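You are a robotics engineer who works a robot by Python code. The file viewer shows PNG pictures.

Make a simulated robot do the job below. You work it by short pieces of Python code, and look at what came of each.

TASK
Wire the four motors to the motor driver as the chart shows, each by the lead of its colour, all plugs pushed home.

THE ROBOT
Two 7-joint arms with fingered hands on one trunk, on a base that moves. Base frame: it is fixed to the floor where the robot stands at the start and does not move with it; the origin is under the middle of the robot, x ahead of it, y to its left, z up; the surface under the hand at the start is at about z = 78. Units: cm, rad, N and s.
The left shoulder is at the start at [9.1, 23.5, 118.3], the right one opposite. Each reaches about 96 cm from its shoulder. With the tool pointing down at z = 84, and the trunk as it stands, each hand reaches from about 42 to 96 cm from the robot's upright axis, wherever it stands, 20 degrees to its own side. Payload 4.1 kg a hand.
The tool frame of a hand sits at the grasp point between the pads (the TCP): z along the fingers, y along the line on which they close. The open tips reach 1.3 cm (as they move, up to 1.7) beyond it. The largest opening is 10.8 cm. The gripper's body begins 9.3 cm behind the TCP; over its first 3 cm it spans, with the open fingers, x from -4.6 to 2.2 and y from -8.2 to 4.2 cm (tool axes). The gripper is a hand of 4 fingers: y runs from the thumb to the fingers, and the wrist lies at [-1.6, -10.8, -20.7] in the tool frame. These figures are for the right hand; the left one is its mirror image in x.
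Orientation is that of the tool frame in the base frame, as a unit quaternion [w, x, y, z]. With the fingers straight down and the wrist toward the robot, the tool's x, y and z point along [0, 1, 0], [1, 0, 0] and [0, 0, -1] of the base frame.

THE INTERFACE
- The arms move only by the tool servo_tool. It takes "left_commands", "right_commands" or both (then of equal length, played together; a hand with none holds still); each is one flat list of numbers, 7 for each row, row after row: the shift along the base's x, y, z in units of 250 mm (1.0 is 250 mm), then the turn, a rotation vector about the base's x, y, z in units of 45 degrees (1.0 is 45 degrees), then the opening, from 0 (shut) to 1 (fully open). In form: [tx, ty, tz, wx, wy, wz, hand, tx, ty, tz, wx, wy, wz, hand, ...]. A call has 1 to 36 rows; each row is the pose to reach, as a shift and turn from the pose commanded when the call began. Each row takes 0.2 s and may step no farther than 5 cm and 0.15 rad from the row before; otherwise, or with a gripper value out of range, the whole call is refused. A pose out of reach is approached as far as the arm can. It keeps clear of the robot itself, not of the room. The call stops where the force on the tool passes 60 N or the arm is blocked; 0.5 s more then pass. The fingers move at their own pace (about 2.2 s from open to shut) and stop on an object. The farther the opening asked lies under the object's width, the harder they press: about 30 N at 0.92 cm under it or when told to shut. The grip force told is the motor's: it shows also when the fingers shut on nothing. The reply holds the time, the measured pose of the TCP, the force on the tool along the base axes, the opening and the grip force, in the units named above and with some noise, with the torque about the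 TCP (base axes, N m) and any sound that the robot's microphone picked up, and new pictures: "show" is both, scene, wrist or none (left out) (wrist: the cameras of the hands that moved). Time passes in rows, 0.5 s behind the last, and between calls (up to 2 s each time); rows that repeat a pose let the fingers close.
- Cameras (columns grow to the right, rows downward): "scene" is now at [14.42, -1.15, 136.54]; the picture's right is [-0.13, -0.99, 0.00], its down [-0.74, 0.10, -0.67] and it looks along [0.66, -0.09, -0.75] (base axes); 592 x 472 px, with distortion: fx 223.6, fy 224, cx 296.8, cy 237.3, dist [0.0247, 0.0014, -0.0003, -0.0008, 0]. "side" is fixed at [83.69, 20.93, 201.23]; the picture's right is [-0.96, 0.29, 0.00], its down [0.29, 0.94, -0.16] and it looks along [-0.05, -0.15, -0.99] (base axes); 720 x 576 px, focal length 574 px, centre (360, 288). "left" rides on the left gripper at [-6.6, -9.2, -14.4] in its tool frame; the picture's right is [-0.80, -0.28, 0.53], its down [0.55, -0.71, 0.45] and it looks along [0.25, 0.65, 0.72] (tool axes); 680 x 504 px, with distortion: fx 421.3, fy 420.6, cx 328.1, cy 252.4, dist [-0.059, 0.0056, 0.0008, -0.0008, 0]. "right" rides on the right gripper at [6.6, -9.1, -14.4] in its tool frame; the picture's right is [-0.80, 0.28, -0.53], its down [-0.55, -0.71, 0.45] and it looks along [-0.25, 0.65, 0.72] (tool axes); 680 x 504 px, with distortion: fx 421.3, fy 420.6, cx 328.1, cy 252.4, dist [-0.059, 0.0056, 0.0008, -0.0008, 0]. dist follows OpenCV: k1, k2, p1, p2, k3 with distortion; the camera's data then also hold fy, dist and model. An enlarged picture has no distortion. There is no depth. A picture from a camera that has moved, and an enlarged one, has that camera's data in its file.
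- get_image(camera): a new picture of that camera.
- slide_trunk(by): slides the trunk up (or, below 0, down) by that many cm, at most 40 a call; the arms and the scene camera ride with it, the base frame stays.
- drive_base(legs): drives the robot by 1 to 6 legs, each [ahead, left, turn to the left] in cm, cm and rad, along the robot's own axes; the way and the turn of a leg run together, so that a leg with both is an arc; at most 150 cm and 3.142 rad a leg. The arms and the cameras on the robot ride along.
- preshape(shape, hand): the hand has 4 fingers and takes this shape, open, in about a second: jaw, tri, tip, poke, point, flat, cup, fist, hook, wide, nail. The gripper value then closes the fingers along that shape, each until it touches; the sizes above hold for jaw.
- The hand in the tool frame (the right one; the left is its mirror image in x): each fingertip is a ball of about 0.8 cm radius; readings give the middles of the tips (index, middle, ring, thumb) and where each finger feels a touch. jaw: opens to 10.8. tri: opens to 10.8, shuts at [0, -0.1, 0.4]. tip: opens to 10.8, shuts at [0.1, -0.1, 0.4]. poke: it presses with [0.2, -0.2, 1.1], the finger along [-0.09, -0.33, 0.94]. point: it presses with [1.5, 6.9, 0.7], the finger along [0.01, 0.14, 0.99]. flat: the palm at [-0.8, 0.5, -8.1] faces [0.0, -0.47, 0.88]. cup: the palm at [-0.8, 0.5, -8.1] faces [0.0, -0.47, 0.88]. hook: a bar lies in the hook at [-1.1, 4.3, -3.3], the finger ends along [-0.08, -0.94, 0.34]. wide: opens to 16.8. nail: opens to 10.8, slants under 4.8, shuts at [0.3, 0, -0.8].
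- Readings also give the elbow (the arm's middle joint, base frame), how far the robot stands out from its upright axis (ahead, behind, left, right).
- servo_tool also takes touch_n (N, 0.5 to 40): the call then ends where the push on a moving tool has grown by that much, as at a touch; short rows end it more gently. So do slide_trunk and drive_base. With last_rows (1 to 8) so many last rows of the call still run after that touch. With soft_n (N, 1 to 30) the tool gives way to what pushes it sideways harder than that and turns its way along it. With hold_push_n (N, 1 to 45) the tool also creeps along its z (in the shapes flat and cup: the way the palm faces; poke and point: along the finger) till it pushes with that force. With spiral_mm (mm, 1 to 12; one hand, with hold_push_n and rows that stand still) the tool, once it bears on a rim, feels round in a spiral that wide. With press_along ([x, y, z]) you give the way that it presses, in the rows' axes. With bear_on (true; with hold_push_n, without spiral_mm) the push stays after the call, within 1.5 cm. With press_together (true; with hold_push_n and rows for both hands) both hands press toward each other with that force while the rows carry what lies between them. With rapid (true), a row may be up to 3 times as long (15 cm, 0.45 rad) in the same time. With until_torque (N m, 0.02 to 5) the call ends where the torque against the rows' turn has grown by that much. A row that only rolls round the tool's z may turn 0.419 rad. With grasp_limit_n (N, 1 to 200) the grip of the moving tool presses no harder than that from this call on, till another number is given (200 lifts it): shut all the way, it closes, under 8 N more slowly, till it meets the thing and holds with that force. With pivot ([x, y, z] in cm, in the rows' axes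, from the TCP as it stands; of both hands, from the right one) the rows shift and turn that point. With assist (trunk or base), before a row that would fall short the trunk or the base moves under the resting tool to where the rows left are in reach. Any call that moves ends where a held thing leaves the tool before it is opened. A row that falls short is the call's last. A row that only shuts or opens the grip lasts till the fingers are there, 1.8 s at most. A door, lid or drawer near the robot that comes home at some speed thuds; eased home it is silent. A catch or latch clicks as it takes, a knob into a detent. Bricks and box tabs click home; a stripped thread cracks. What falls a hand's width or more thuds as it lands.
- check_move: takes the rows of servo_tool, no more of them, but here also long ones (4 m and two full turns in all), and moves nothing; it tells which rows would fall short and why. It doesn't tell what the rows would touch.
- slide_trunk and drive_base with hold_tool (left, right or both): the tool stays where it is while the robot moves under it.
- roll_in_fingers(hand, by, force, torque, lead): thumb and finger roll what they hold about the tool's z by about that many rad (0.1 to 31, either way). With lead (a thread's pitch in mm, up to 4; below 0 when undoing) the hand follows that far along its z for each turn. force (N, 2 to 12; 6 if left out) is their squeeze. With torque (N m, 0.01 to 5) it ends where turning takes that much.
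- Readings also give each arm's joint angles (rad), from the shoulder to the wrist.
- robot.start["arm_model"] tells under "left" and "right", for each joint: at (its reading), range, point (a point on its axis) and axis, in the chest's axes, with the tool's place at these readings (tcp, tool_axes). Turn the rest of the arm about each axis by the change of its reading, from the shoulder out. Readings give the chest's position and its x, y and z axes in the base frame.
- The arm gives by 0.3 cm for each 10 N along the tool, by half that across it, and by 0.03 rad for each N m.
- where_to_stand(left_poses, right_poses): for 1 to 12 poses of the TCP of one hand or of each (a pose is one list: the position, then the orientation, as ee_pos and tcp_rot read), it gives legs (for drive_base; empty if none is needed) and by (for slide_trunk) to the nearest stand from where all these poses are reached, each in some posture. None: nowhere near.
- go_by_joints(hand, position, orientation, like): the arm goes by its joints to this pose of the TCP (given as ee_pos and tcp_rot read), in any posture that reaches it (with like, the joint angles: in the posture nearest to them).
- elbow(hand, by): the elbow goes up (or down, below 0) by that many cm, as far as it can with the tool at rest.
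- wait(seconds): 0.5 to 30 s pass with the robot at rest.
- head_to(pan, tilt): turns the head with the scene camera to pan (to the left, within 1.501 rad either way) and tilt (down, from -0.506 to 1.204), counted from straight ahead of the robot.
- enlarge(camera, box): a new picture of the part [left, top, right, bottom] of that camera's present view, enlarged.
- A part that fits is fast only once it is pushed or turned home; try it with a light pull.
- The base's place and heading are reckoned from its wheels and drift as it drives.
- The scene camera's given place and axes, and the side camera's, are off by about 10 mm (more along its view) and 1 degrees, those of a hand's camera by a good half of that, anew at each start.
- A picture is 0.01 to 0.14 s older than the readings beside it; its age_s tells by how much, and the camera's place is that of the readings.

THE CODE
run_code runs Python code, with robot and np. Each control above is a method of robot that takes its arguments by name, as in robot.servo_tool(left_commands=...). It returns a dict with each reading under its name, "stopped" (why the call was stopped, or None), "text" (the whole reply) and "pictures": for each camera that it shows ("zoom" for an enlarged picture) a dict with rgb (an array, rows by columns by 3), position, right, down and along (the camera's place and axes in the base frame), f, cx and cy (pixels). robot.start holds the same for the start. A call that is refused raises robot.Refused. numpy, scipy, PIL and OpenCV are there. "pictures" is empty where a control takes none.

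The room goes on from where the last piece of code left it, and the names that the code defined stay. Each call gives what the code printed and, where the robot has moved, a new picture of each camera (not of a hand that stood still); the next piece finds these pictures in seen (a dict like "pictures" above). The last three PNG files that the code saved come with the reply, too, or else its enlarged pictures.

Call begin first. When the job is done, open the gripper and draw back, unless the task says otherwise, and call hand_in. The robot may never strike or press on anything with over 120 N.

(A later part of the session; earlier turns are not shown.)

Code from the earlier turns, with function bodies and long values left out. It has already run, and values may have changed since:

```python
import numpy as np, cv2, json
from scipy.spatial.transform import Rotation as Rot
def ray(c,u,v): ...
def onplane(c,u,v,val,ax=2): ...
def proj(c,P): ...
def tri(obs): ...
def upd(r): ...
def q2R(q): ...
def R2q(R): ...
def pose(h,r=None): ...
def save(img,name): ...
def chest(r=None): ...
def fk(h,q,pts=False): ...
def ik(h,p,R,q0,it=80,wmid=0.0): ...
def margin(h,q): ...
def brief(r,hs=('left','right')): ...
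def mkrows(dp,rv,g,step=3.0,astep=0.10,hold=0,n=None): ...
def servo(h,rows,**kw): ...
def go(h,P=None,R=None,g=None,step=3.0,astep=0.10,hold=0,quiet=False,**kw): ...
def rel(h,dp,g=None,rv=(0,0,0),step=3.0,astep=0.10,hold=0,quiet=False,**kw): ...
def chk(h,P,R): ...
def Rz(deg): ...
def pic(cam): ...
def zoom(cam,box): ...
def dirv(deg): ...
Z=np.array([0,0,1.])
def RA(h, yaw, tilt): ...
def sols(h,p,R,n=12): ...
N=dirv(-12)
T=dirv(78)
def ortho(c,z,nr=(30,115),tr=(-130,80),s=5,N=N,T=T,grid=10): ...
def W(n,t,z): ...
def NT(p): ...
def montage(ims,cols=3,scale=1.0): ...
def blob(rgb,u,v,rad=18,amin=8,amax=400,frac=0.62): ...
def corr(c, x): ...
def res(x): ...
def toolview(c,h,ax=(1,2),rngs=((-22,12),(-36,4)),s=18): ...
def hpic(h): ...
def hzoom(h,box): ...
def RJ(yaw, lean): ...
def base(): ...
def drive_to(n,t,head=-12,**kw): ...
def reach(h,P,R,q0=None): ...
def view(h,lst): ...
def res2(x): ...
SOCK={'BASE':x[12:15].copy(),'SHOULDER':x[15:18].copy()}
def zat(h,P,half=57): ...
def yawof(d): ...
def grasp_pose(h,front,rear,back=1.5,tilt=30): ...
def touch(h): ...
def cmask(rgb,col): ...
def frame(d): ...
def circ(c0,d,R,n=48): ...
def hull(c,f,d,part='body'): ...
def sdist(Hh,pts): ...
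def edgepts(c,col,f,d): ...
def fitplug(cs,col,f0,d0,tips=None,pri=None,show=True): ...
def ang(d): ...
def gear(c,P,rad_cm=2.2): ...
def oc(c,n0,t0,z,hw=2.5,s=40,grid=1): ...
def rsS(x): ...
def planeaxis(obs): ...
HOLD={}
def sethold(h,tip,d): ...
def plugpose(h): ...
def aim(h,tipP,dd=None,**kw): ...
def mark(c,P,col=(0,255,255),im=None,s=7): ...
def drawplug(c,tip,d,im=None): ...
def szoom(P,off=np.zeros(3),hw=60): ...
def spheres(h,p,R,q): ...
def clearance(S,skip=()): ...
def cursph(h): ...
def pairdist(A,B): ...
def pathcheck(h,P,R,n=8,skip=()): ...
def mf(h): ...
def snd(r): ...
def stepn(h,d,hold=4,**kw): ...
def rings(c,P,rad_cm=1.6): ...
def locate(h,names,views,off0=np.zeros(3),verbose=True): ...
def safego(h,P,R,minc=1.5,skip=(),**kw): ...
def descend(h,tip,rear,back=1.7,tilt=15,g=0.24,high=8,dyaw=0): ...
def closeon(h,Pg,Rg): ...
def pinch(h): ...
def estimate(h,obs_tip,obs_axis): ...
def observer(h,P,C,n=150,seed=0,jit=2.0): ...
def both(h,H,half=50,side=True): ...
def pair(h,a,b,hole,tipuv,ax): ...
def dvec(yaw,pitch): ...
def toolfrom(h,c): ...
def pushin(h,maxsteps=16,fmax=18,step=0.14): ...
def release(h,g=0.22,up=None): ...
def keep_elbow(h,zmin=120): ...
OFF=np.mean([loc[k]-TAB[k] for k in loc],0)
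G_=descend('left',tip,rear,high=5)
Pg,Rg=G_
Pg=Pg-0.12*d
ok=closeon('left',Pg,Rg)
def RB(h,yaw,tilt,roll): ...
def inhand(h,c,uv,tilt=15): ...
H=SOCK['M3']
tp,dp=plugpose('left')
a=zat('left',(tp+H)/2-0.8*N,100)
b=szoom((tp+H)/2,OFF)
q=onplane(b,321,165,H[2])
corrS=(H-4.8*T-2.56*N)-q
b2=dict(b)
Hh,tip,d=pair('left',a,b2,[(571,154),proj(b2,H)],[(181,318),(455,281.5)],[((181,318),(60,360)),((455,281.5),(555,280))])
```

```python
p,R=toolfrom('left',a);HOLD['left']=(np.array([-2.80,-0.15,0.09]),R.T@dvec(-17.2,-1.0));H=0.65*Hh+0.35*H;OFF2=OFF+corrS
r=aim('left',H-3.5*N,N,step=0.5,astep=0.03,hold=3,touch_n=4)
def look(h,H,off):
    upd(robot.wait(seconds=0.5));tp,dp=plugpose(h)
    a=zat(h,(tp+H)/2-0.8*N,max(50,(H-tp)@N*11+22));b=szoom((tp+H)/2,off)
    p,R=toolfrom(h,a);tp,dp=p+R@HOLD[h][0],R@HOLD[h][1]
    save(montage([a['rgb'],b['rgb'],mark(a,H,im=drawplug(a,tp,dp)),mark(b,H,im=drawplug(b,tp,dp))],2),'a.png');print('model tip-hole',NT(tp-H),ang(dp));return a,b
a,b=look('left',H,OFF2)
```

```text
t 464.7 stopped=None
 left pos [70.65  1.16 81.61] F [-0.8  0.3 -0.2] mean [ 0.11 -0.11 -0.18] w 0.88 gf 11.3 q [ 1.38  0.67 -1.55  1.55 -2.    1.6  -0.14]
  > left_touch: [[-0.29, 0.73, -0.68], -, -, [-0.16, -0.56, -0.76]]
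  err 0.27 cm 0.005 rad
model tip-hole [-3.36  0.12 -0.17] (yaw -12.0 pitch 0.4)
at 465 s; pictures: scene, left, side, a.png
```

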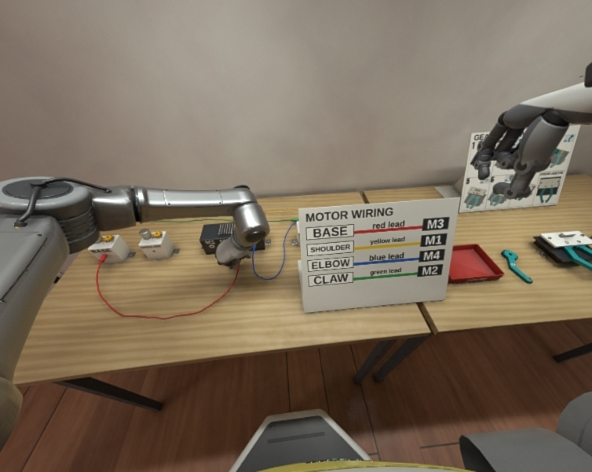

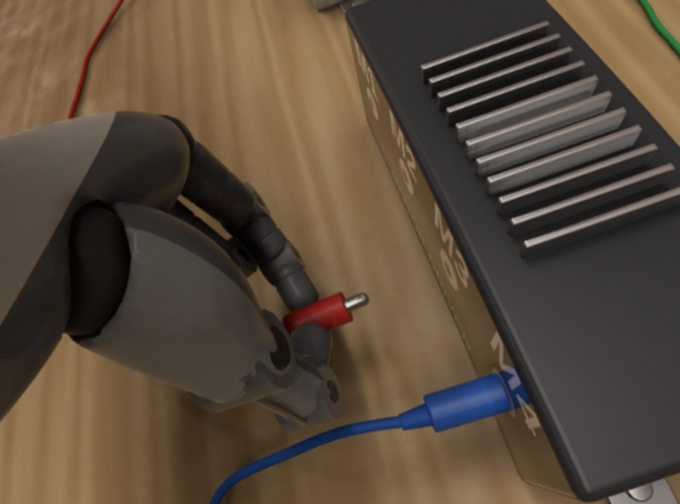

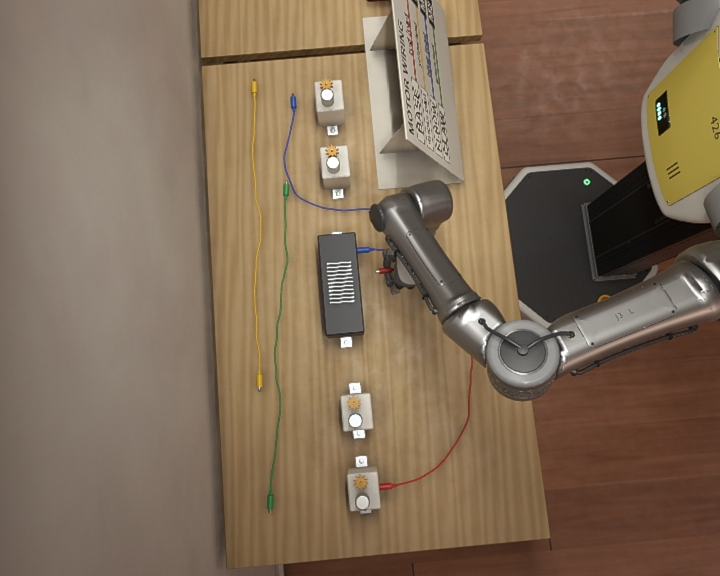

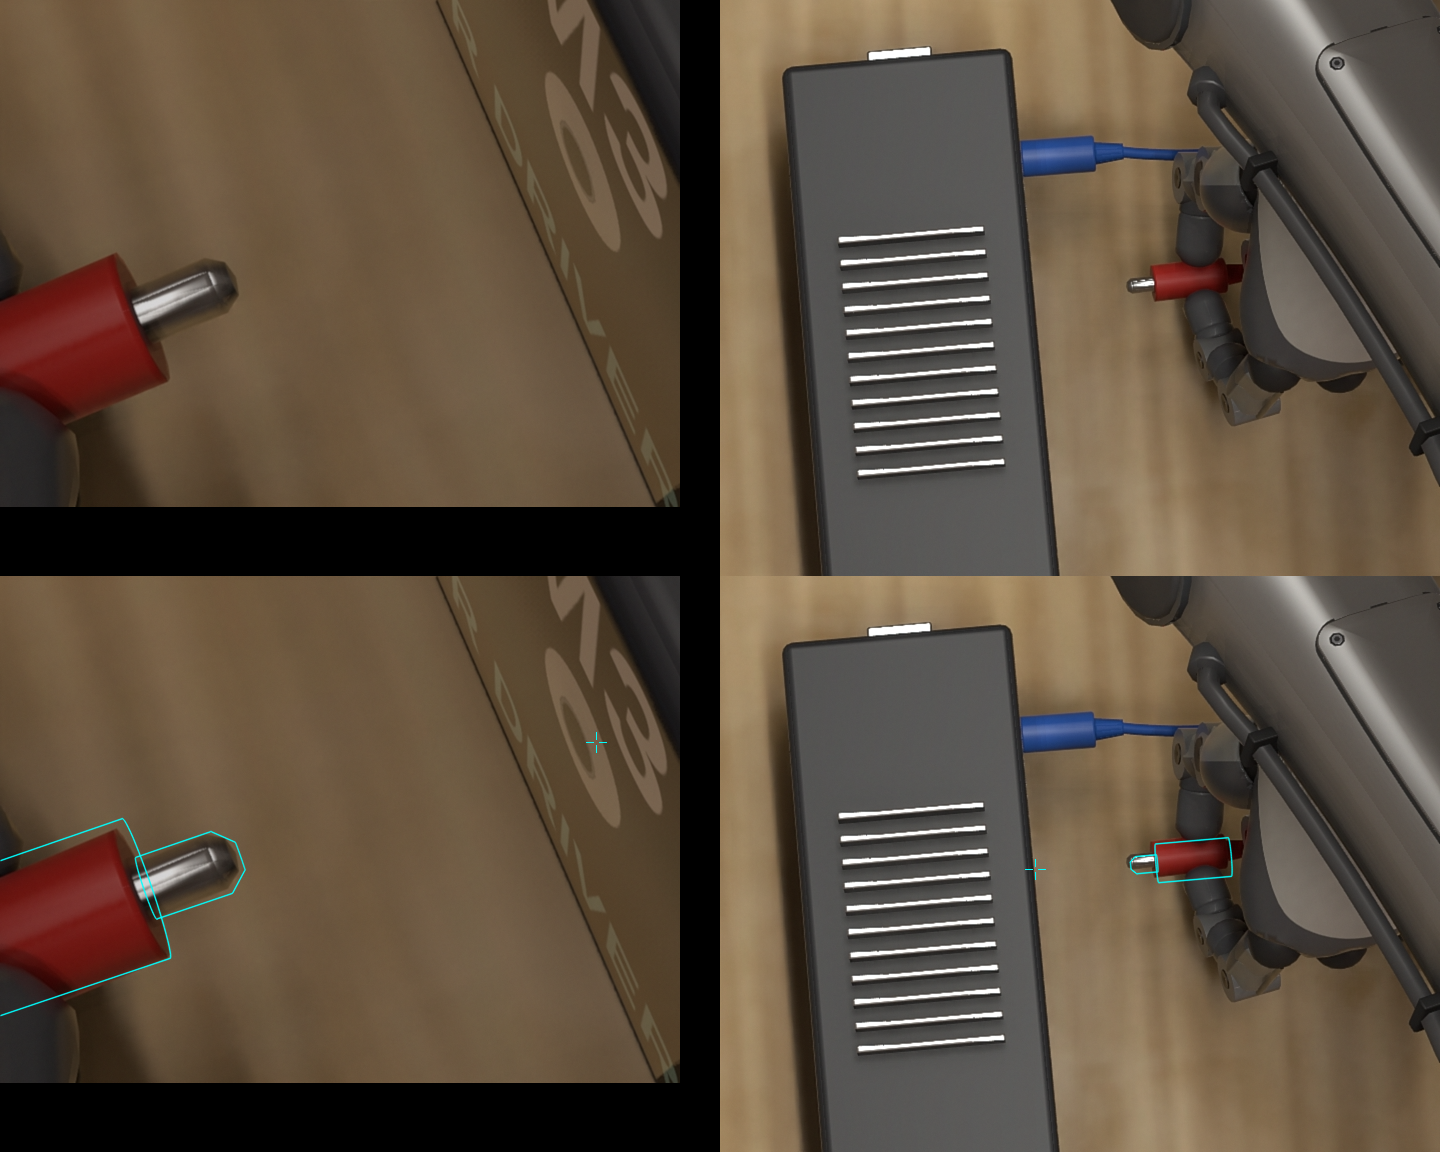

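```python
Hh,tip,d=pair('left',a,b,[(583,161),proj(b,H)],[(235,282),(408,286)],[((235,282),(60,348)),((408,286),(506,276.5))])
def approach(h,Hh,tip,gain=1.0):
    dl=Hh-tip;dn=dl@N;lat=(dl-dn*N)*gain
    r=rel(h,lat+(dn-0.5)*N,step=0.4,hold=2,touch_n=3)
    if not r['stopped']: r=rel(h,1.0*N,step=0.1,touch_n=3)
    return r
p0=toolfrom('left',a)[0]
r=approach('left',Hh,tip)
print('depth',NT(tip+pose('left')[0]-p0-Hh))
a,b=look('left',H,OFF2)
```

```text
hole [74.8  16.02 82.54] [0.06 0.06] tip [71.52 16.03 82.49] [0.07 0.07] tip-hole [-3.29  0.   -0.05] tool [-2.8  -0.2  -0.06] (yaw -11.0 pitch 2.9)
pinch [-0.24  0.08 -0.76] dist 2.67 (yaw -12.9 pitch 2.4)
t 467.2 stopped=None
 left pos [73.24  0.59 81.73] F [-1.1 -0.4 -0.1] mean [ 0.42 -0.53  0.13] w 0.88 gf 11.4 q [ 1.38  0.64 -1.55  1.45 -1.99  1.58 -0.22]
  > left_touch: [[-0.34, 0.72, -0.75], -, -, [-0.18, -0.47, -0.74]]
t 469.9 stopped=stopped in row 10 (left hand): the force on the tool changed by as much as was asked; the commanded pose now lies on the row's line, as far along as the tool got
 left pos [73.97  0.72 81.68] F [-3.   5.5 -1.9] w 0.75 gf 20.0 q [ 1.38  0.64 -1.55  1.42 -1.99  1.57 -0.24]
  > left_touch: [[-0.83, 0.62, -0.71], -, -, [-0.37, -0.33, -0.67]]
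  > stopped in row 10 (left hand): the force on the tool changed by as much as was asked; the commanded pose now lies on the row's line, as far along as the tool got
depth [0.12 0.21 0.05]
model tip-hole [ 0.26 -0.02  0.23] (yaw -11.9 pitch 0.3)
at 470 s; pictures: scene, left, side, a.png
```

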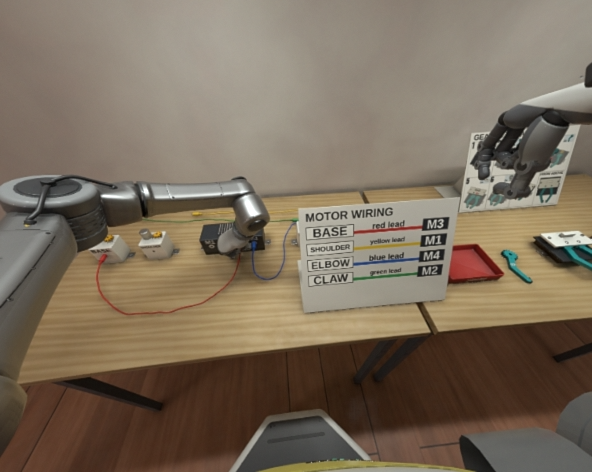

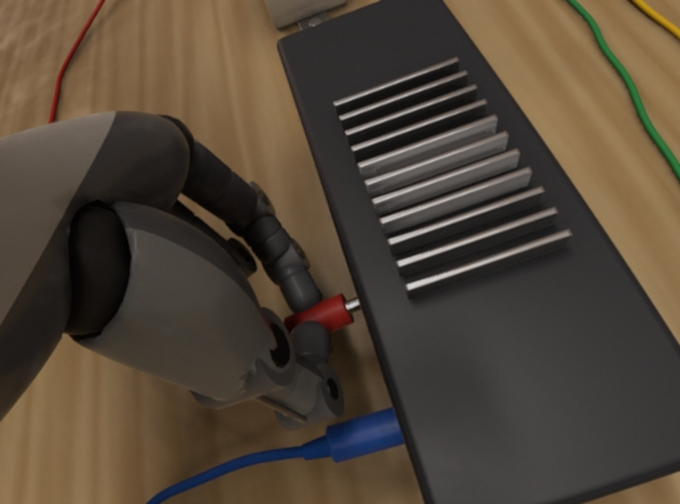

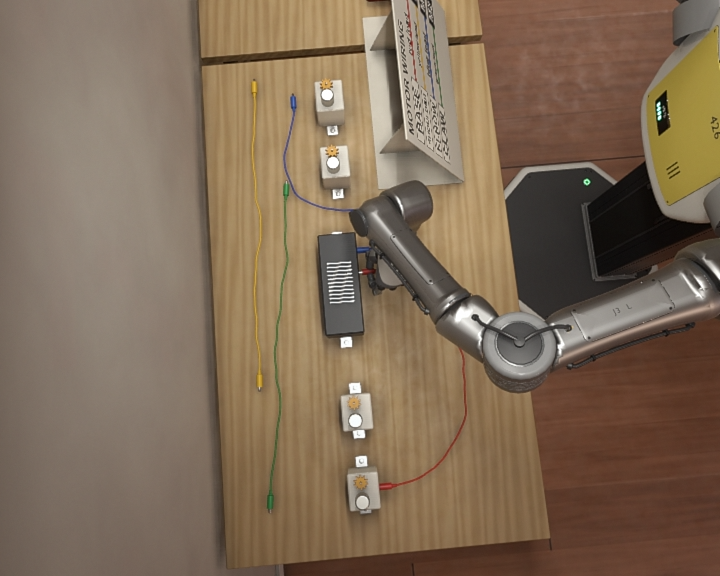

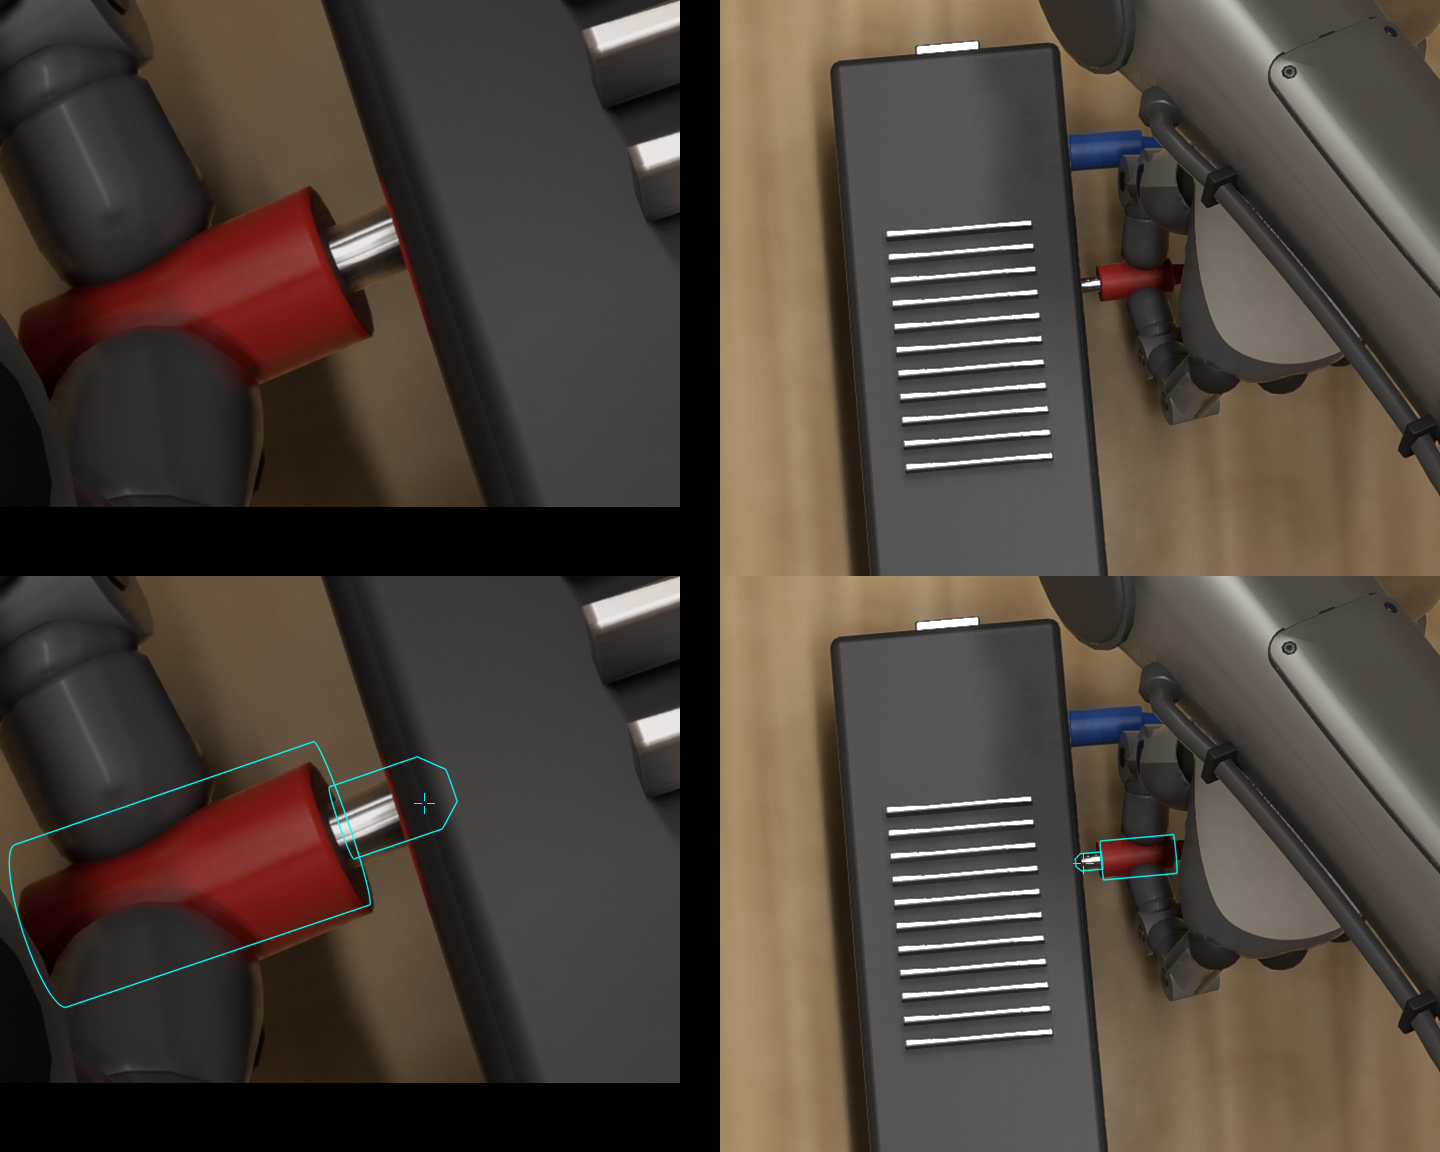

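```python
r=stepn('left',np.zeros(3));F=mf('left')
if np.linalg.norm(F[1:])<2.5:
    ok=pushin('left')
a,b=look('left',H,OFF2)
```

```text
[72.29 15.84 81.74] F [ 0.51 -0.27  0.89] w 0.59 gf 10.7 left_touch: [[-0.28, 0.66, -0.5], -, -, [-0.09, -0.5, -0.49]] []
[72.35 15.76 81.72] F [-2.75  0.01  0.62] w 0.65 gf 24.8 left_touch: [[-0.13, 0.58, -0.43], -, -, [0.1, -0.54, -0.33]] []
[72.35 15.83 81.74] F [-5.57  0.74 -0.32] w 0.65 gf 24.9 left_touch: [[-0.21, 0.75, -0.48], -, -, [0.07, -0.55, -0.41]] []
[72.37 15.91 81.69] F [-8.4   0.52  0.43] w 0.65 gf 24.9 left_touch: [[-0.22, 0.68, -0.51], -, -, [0.11, -0.53, -0.38]] []
[72.42 15.92 81.71] F [-11.04   0.48   0.86] w 0.65 gf 25.4 left_touch: [[-0.16, 0.71, -0.47], -, -, [0.08, -0.45, -0.37]] []
[72.59 15.8  81.76] F [-12.83   0.5    0.4 ] w 0.7 gf 25.2 left_touch: [[-0.22, 0.69, -0.53], -, -, [-0.05, -0.45, -0.43]] []
[72.63 15.84 81.78] F [-14.69   0.6    1.09] w 0.72 gf 25.3 left_touch: [[-0.32, 0.67, -0.52], -, -, [-0.1, -0.5, -0.37]] []
[72.66 15.7  81.85] F [-17.36  -0.05   0.69] w 0.72 gf 25.0 left_touch: [[-0.16, 0.69, -0.47], -, -, [-0.13, -0.49, -0.39]] []
[72.88 15.8  81.82] F [-17.73   0.33   1.85] w 0.72 gf 24.9 left_touch: [[-0.14, 0.71, -0.58], -, -, [0.01, -0.52, -0.46]] []
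[73.13 15.74 81.79] F [-12.66   0.06   1.66] w 0.72 gf 25.1 left_touch: [[-0.1, 0.69, -0.54], -, -, [-0.17, -0.52, -0.44]] ['heard: snap']
[73.14 15.73 81.8 ] F [-15.1    1.2    1.93] w 0.73 gf 24.5 left_touch: [[-0.18, 0.69, -0.52], -, -, [-0.1, -0.4, -0.4]] []
snapped True travel 0.85
model tip-hole [0.95 0.16 0.28] (yaw -11.9 pitch 0.1)
at 483 s; pictures: scene, left, side, a.png
```

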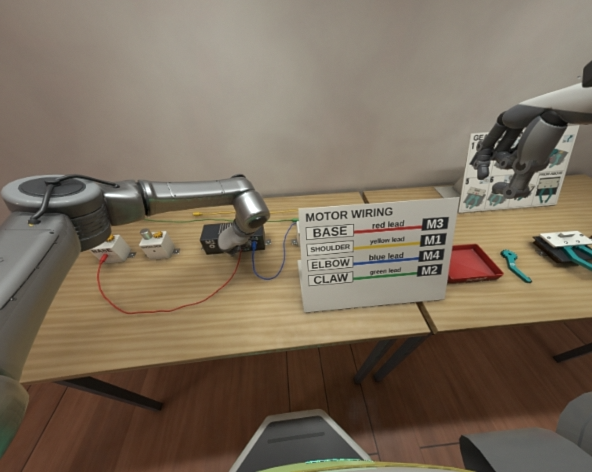

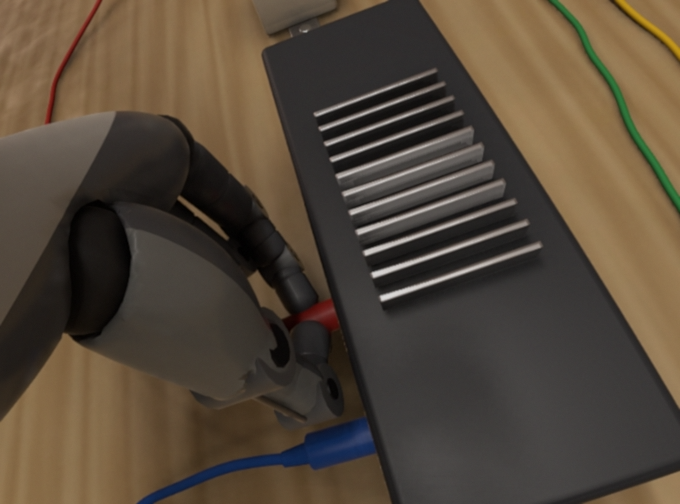

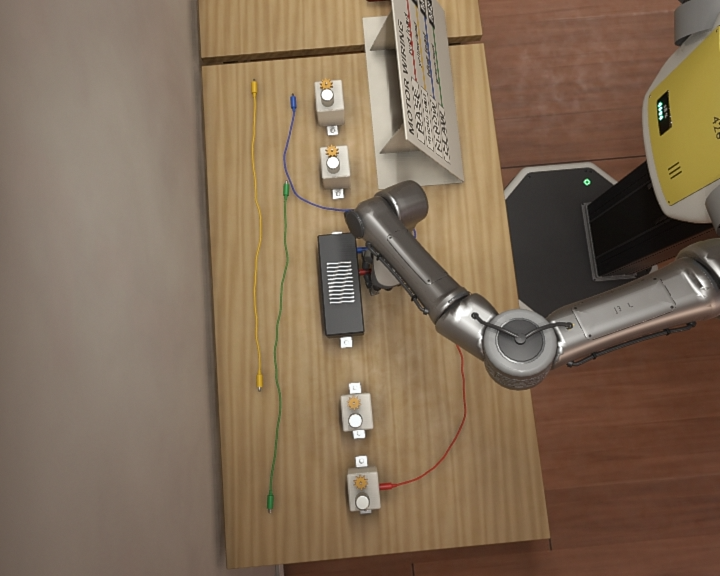

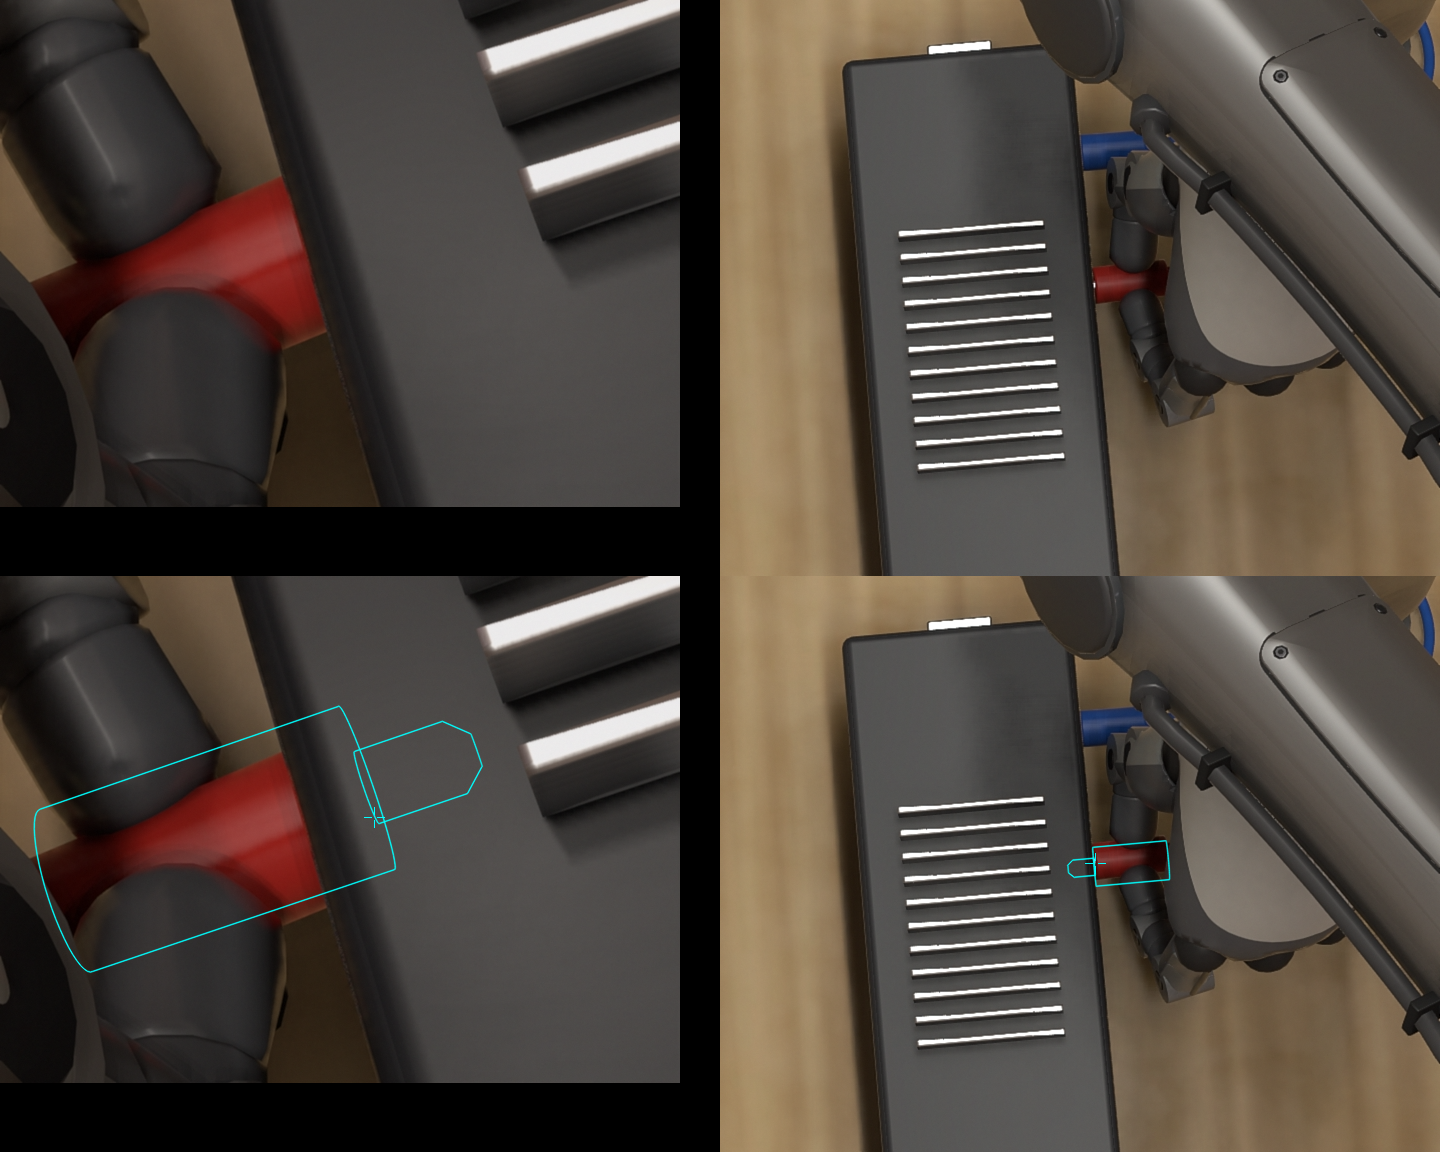

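```python
for i in range(3):
    r=stepn('left',0.1*N,hold=3)
    if mf('left')[0]<-19: break
release('left',g=0.19)
a=zat('left',H-1*N-2*T,60);b=szoom(H,OFF2)
save(montage([a['rgb'],cv2.resize(b['rgb'][100:380,250:600],None,fx=2,fy=2,interpolation=cv2.INTER_CUBIC)],2),'a.png')
```

```text
[73.16 15.74 81.81] F [-18.48   0.25   2.18] w 0.73 gf 24.7 left_touch: [[-0.12, 0.73, -0.46], -, -, [-0.22, -0.5, -0.45]] []
[73.18 15.72 81.83] F [-20.35   1.45   2.47] w 0.73 gf 25.0 left_touch: [[-0.05, 0.66, -0.52], -, -, [-0.11, -0.48, -0.37]] []
[73.21 15.81 81.99] F [-13.94  -0.04   1.98] w 0.73 gf 25.2 left_touch: [[-0.12, 0.67, -0.56], -, -, [-0.1, -0.51, -0.42]] []
[73.2  15.81 81.98] F [-7.78  0.62  3.81] w 0.73 gf 25.3 left_touch: [[-0.16, 0.68, -0.49], -, -, [-0.18, -0.52, -0.38]] []
[73.18 15.82 81.99] F [-1.8  -0.01  2.37] w 0.72 gf 24.4 left_touch: [[-0.15, 0.65, -0.51], -, -, [-0.21, -0.48, -0.42]] []
[73.18 15.82 81.99] F [-1.18 -0.64  2.65] w 0.72 gf 25.6 left_touch: [[-0.16, 0.66, -0.43], -, -, [-0.21, -0.56, -0.36]] []
[73.06 15.88 81.97] F [ 1.4  -0.64  3.95] w 0.73 gf 25.2 left_touch: [[-0.13, 0.63, -0.5], -, -, [-0.23, -0.53, -0.39]] []
[73.05 15.89 81.96] F [ 1.18 -1.69  3.7 ] w 0.73 gf 24.7 left_touch: [[-0.16, 0.67, -0.49], -, -, [-0.23, -0.45, -0.36]] []
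[]
at 499 s; pictures: scene, left, side, a.png
```

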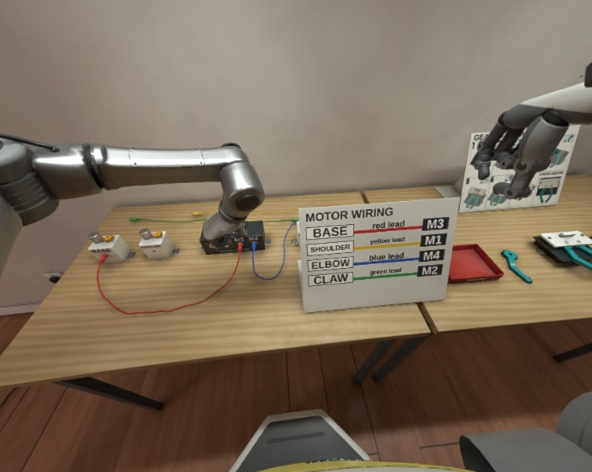

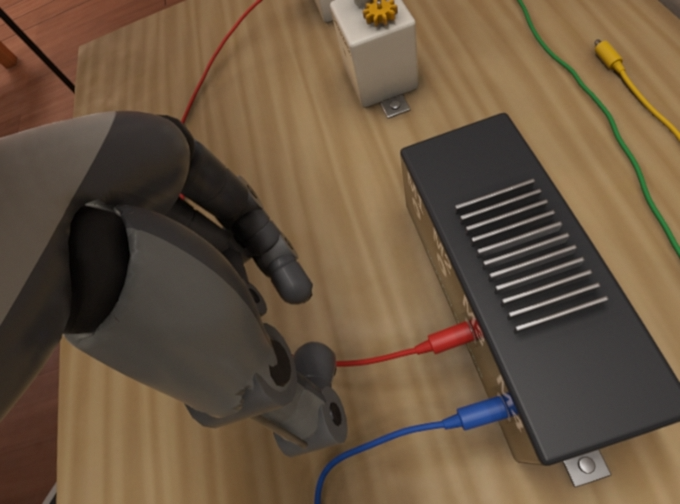

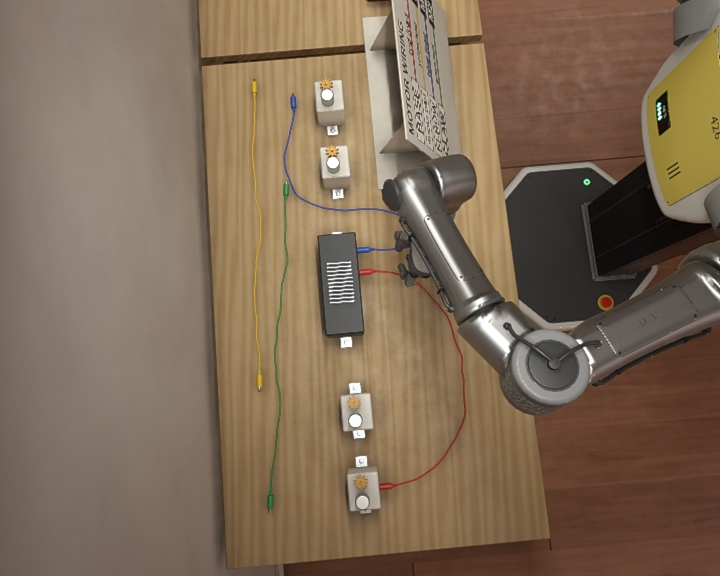

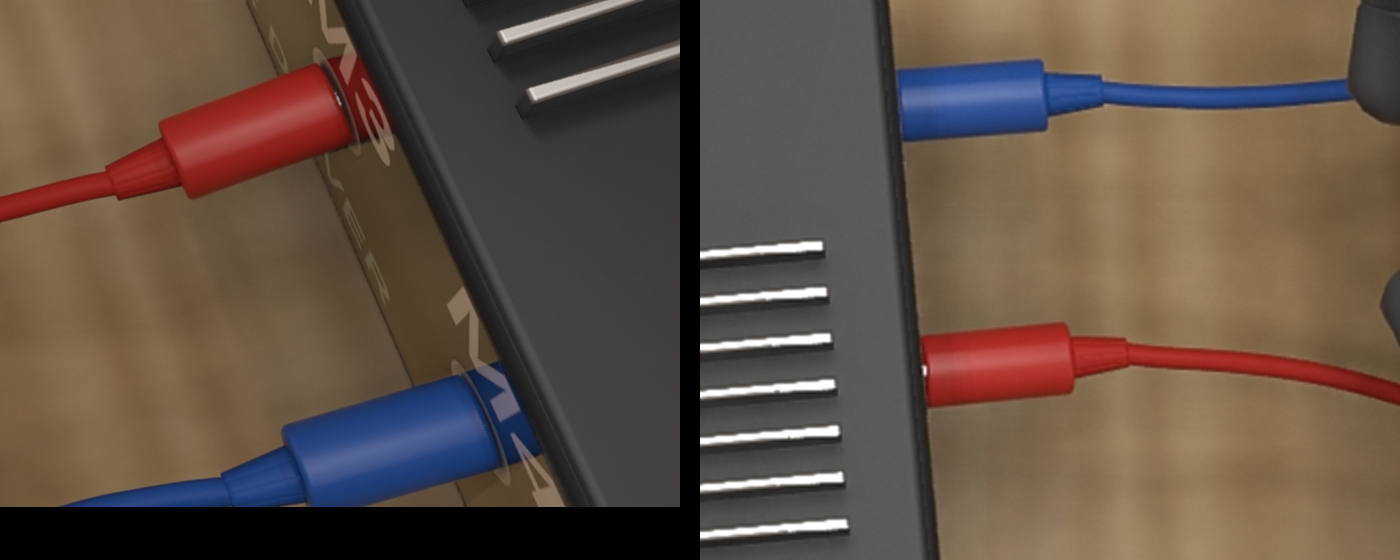

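```python
c=hpic('left');print(NT(c['position']))
r=rel('left',(H@N-0.15-c['position']@N)*N+1.5*T,step=1,hold=3,quiet=True)
a=zat('left',H-0.5*N,42);b=zat('left',H-0.5*N-4.8*T,42)
print(a['f']/np.linalg.norm(a['position']-H),NT(a['position']))
save(montage([a['rgb'],b['rgb']],2),'a.png')
```

```text
[ 69.89  10.11 109.58]
90.1722423518822 [ 74.92  11.78 109.52]
at 501 s; pictures: scene, left, side, a.png
```

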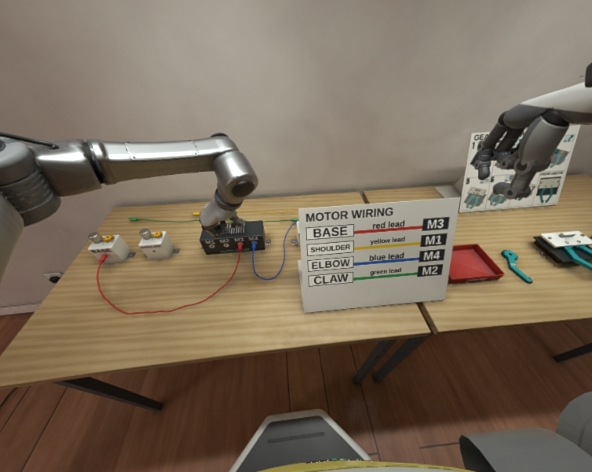

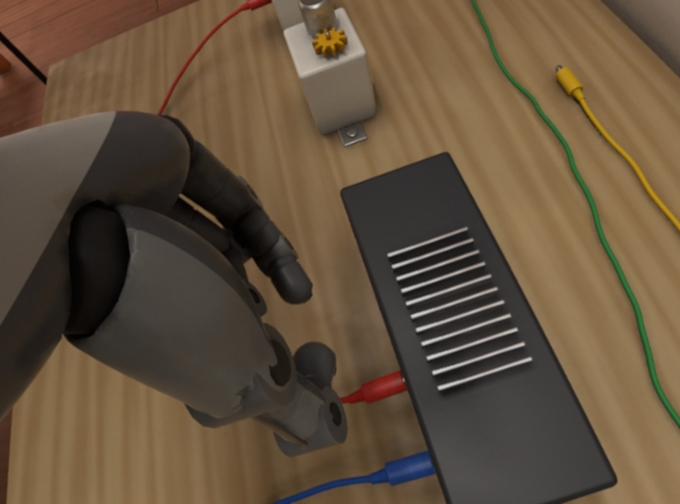

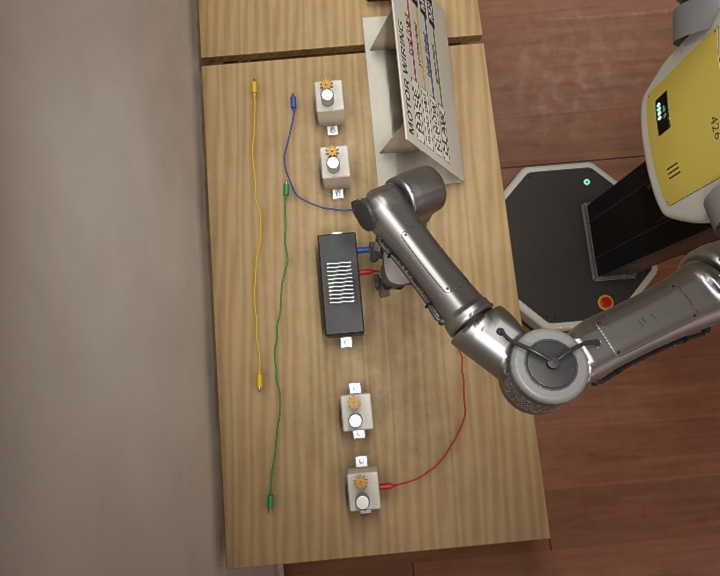

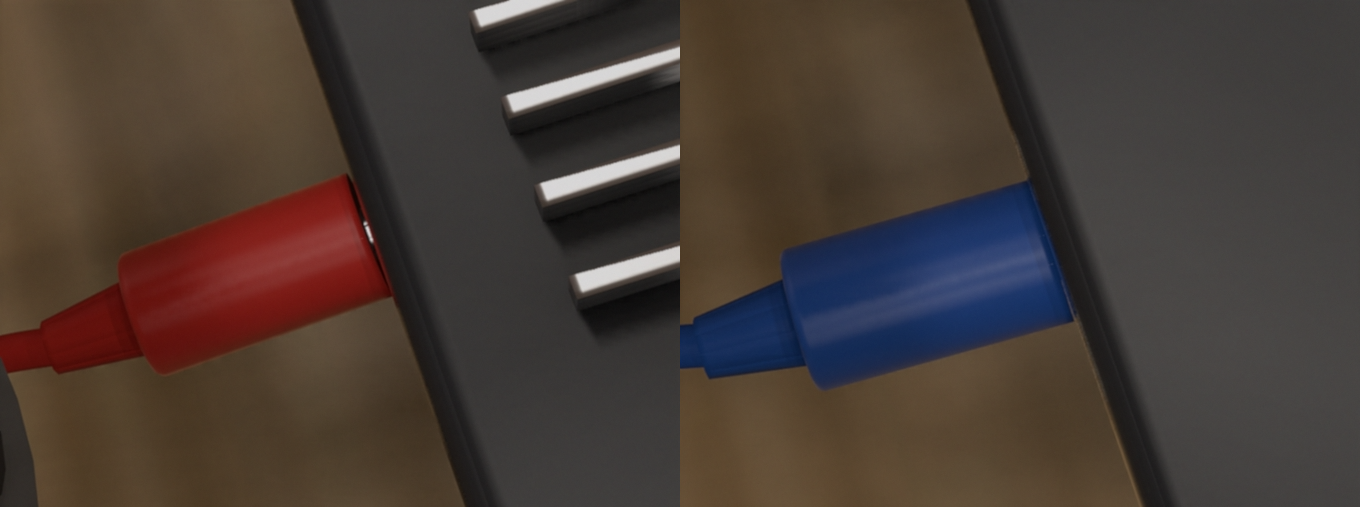

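```python
Pr=W(72.85,15.85,81.85)
r=go('left',Pr+4*Z,None,step=1.5,hold=1,quiet=True,touch_n=4)
r=go('left',Pr,None,step=0.5,hold=3,touch_n=3)
a=zat('left',H-1.5*N,55)
if not r['stopped']:
    r=rel('left',[0,0,0],g=0.0,hold=8,grasp_limit_n=10)
b=zat('left',H-1.5*N,55)
save(montage([a['rgb'],b['rgb']],2),'a.png')
```

```text
t 507.0 stopped=None
 left pos [74.55  0.43 81.76] F [0.2 0.2 0.1] mean [ 0.13 -0.2  -0.26] w 2.20 gf 0.1 q [ 1.39  0.63 -1.54  1.4  -1.99  1.57 -0.26]
  err 0.12 cm 0.002 rad
t 510.1 stopped=None
 left pos [74.55  0.44 81.77] F [0.8 0.3 0.1] mean [-0.01 -0.15  0.34] w 0.87 gf 10.1 q [ 1.39  0.63 -1.54  1.4  -1.99  1.57 -0.26]
  > left_touch: [[-0.21, 0.7, -0.71], -, -, [-0.22, -0.52, -0.85]]
at 510 s; pictures: scene, left, side, a.png
```

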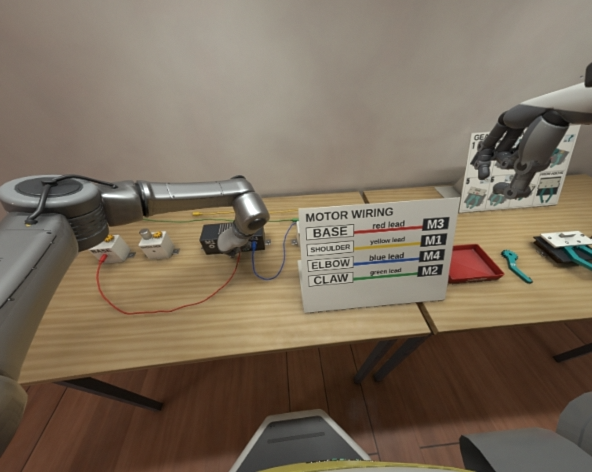

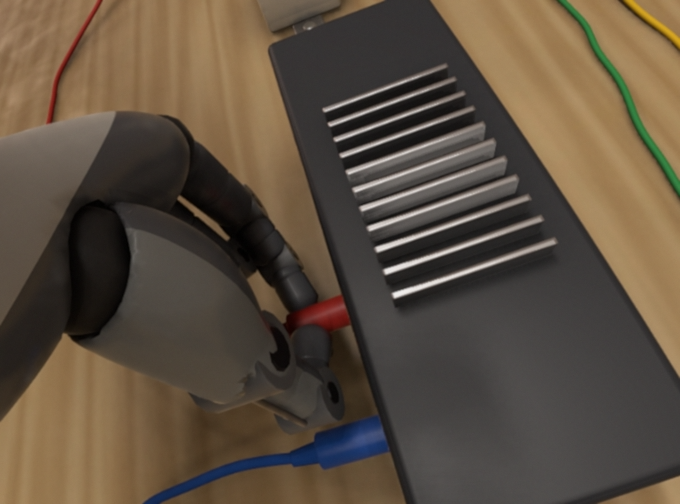

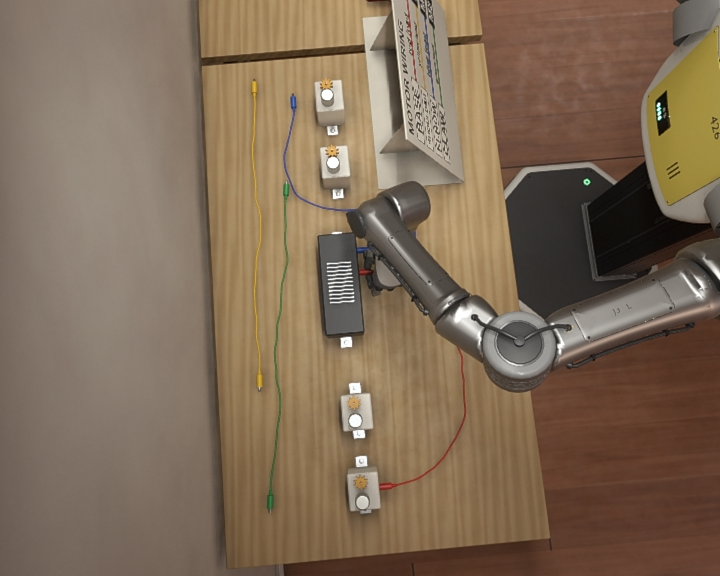

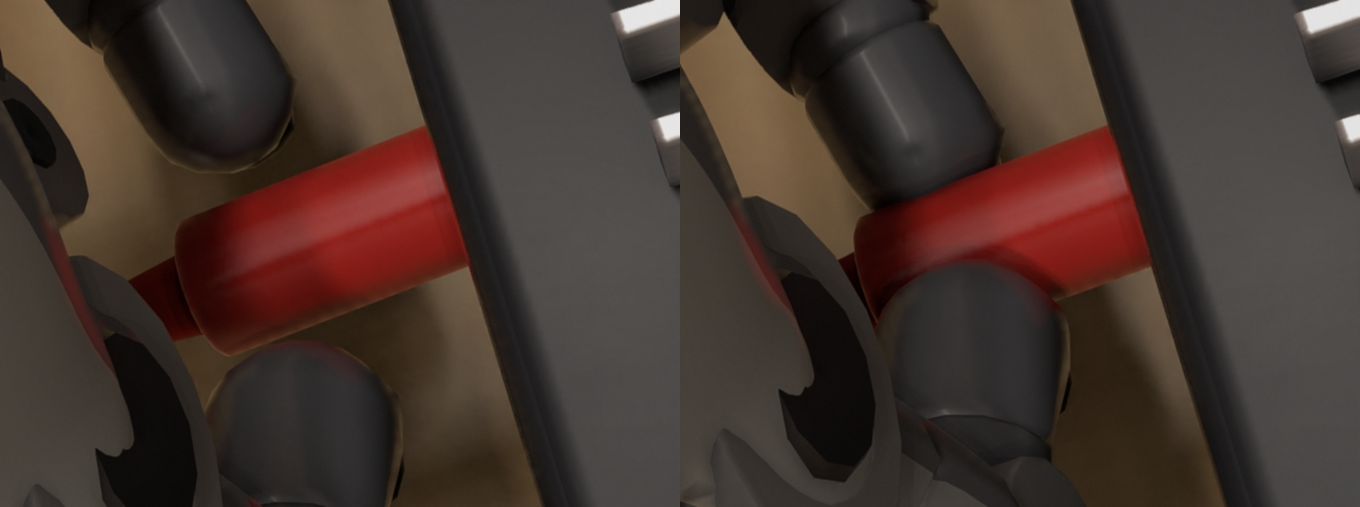

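```python
r=stepn('left',0.15*N,hold=3,grasp_limit_n=25)
for i in range(4):
    if mf('left')[0]<-10: break
    r=stepn('left',0.12*N,hold=3)
for i in range(5):
    r=stepn('left',0.07*Z+0.03*N,hold=3)
    if mf('left')[2]<-1.2: break
for i in range(5):
    if mf('left')[0]<-20: break
    r=stepn('left',0.12*N,hold=3)
b=szoom(H,OFF2)
save(cv2.resize(b['rgb'][100:380,250:600],None,fx=2,fy=2,interpolation=cv2.INTER_CUBIC),'a.png')
```

```text
[72.84 15.93 81.73] F [-2.99 -0.54  0.94] w 0.8 gf 24.8 left_touch: [[-0.24, 0.7, -0.79], -, -, [-0.19, -0.63, -0.86]] []
[72.87 15.93 81.76] F [-5.78 -0.    0.63] w 0.8 gf 25.1 left_touch: [[-0.25, 0.72, -0.77], -, -, [-0.24, -0.47, -0.85]] []
[72.91 15.9  81.88] F [-8.26  0.24  1.27] w 0.81 gf 24.9 left_touch: [[-0.19, 0.71, -0.79], -, -, [-0.19, -0.57, -0.8]] []
[72.88 15.85 81.82] F [-11.24   0.43   1.91] w 0.84 gf 25.4 left_touch: [[-0.29, 0.69, -0.81], -, -, [-0.25, -0.61, -0.76]] []
[72.88 15.85 81.86] F [-12.4    1.27   0.95] w 0.83 gf 24.9 left_touch: [[-0.34, 0.69, -0.84], -, -, [-0.23, -0.66, -0.82]] []
[72.98 15.97 81.9 ] F [-12.08   0.93   0.81] w 0.77 gf 25.1 left_touch: [[-0.32, 0.71, -0.72], -, -, [-0.18, -0.64, -0.71]] []
[72.99 15.99 81.95] F [-12.09   1.55  -0.83] w 0.75 gf 24.8 left_touch: [[-0.32, 0.69, -0.69], -, -, [-0.17, -0.63, -0.69]] []
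[73.03 15.96 81.99] F [-14.01   1.33  -0.96] w 0.64 gf 25.0 left_touch: [[-0.27, 0.66, -0.66], -, -, [-0.36, -0.53, -0.64]] []
[73.04 15.96 82.03] F [-12.66   1.17  -1.63] w 0.63 gf 24.6 left_touch: [[-0.16, 0.72, -0.61], -, -, [-0.28, -0.5, -0.48]] []
[73.01 15.89 82.11] F [-16.37   1.78  -1.76] w 0.63 gf 25.1 left_touch: [[-0.22, 0.7, -0.42], -, -, [-0.28, -0.5, -0.35]] []
[73.04 15.88 82.12] F [-17.1    1.93  -1.6 ] w 0.63 gf 25.1 left_touch: [[-0.24, 0.69, -0.56], -, -, [-0.35, -0.5, -0.44]] []
[73.27 15.82 82.11] F [-18.5    2.14   0.03] w 0.67 gf 24.9 left_touch: [[-0.08, 0.63, -0.55], -, -, [-0.25, -0.46, -0.38]] []
[73.31 15.83 82.11] F [-20.52   0.66  -0.06] w 0.67 gf 25.4 left_touch: [[-0.1, 0.65, -0.55], -, -, [-0.26, -0.5, -0.37]] []
at 527 s; pictures: scene, left, side, a.png
```

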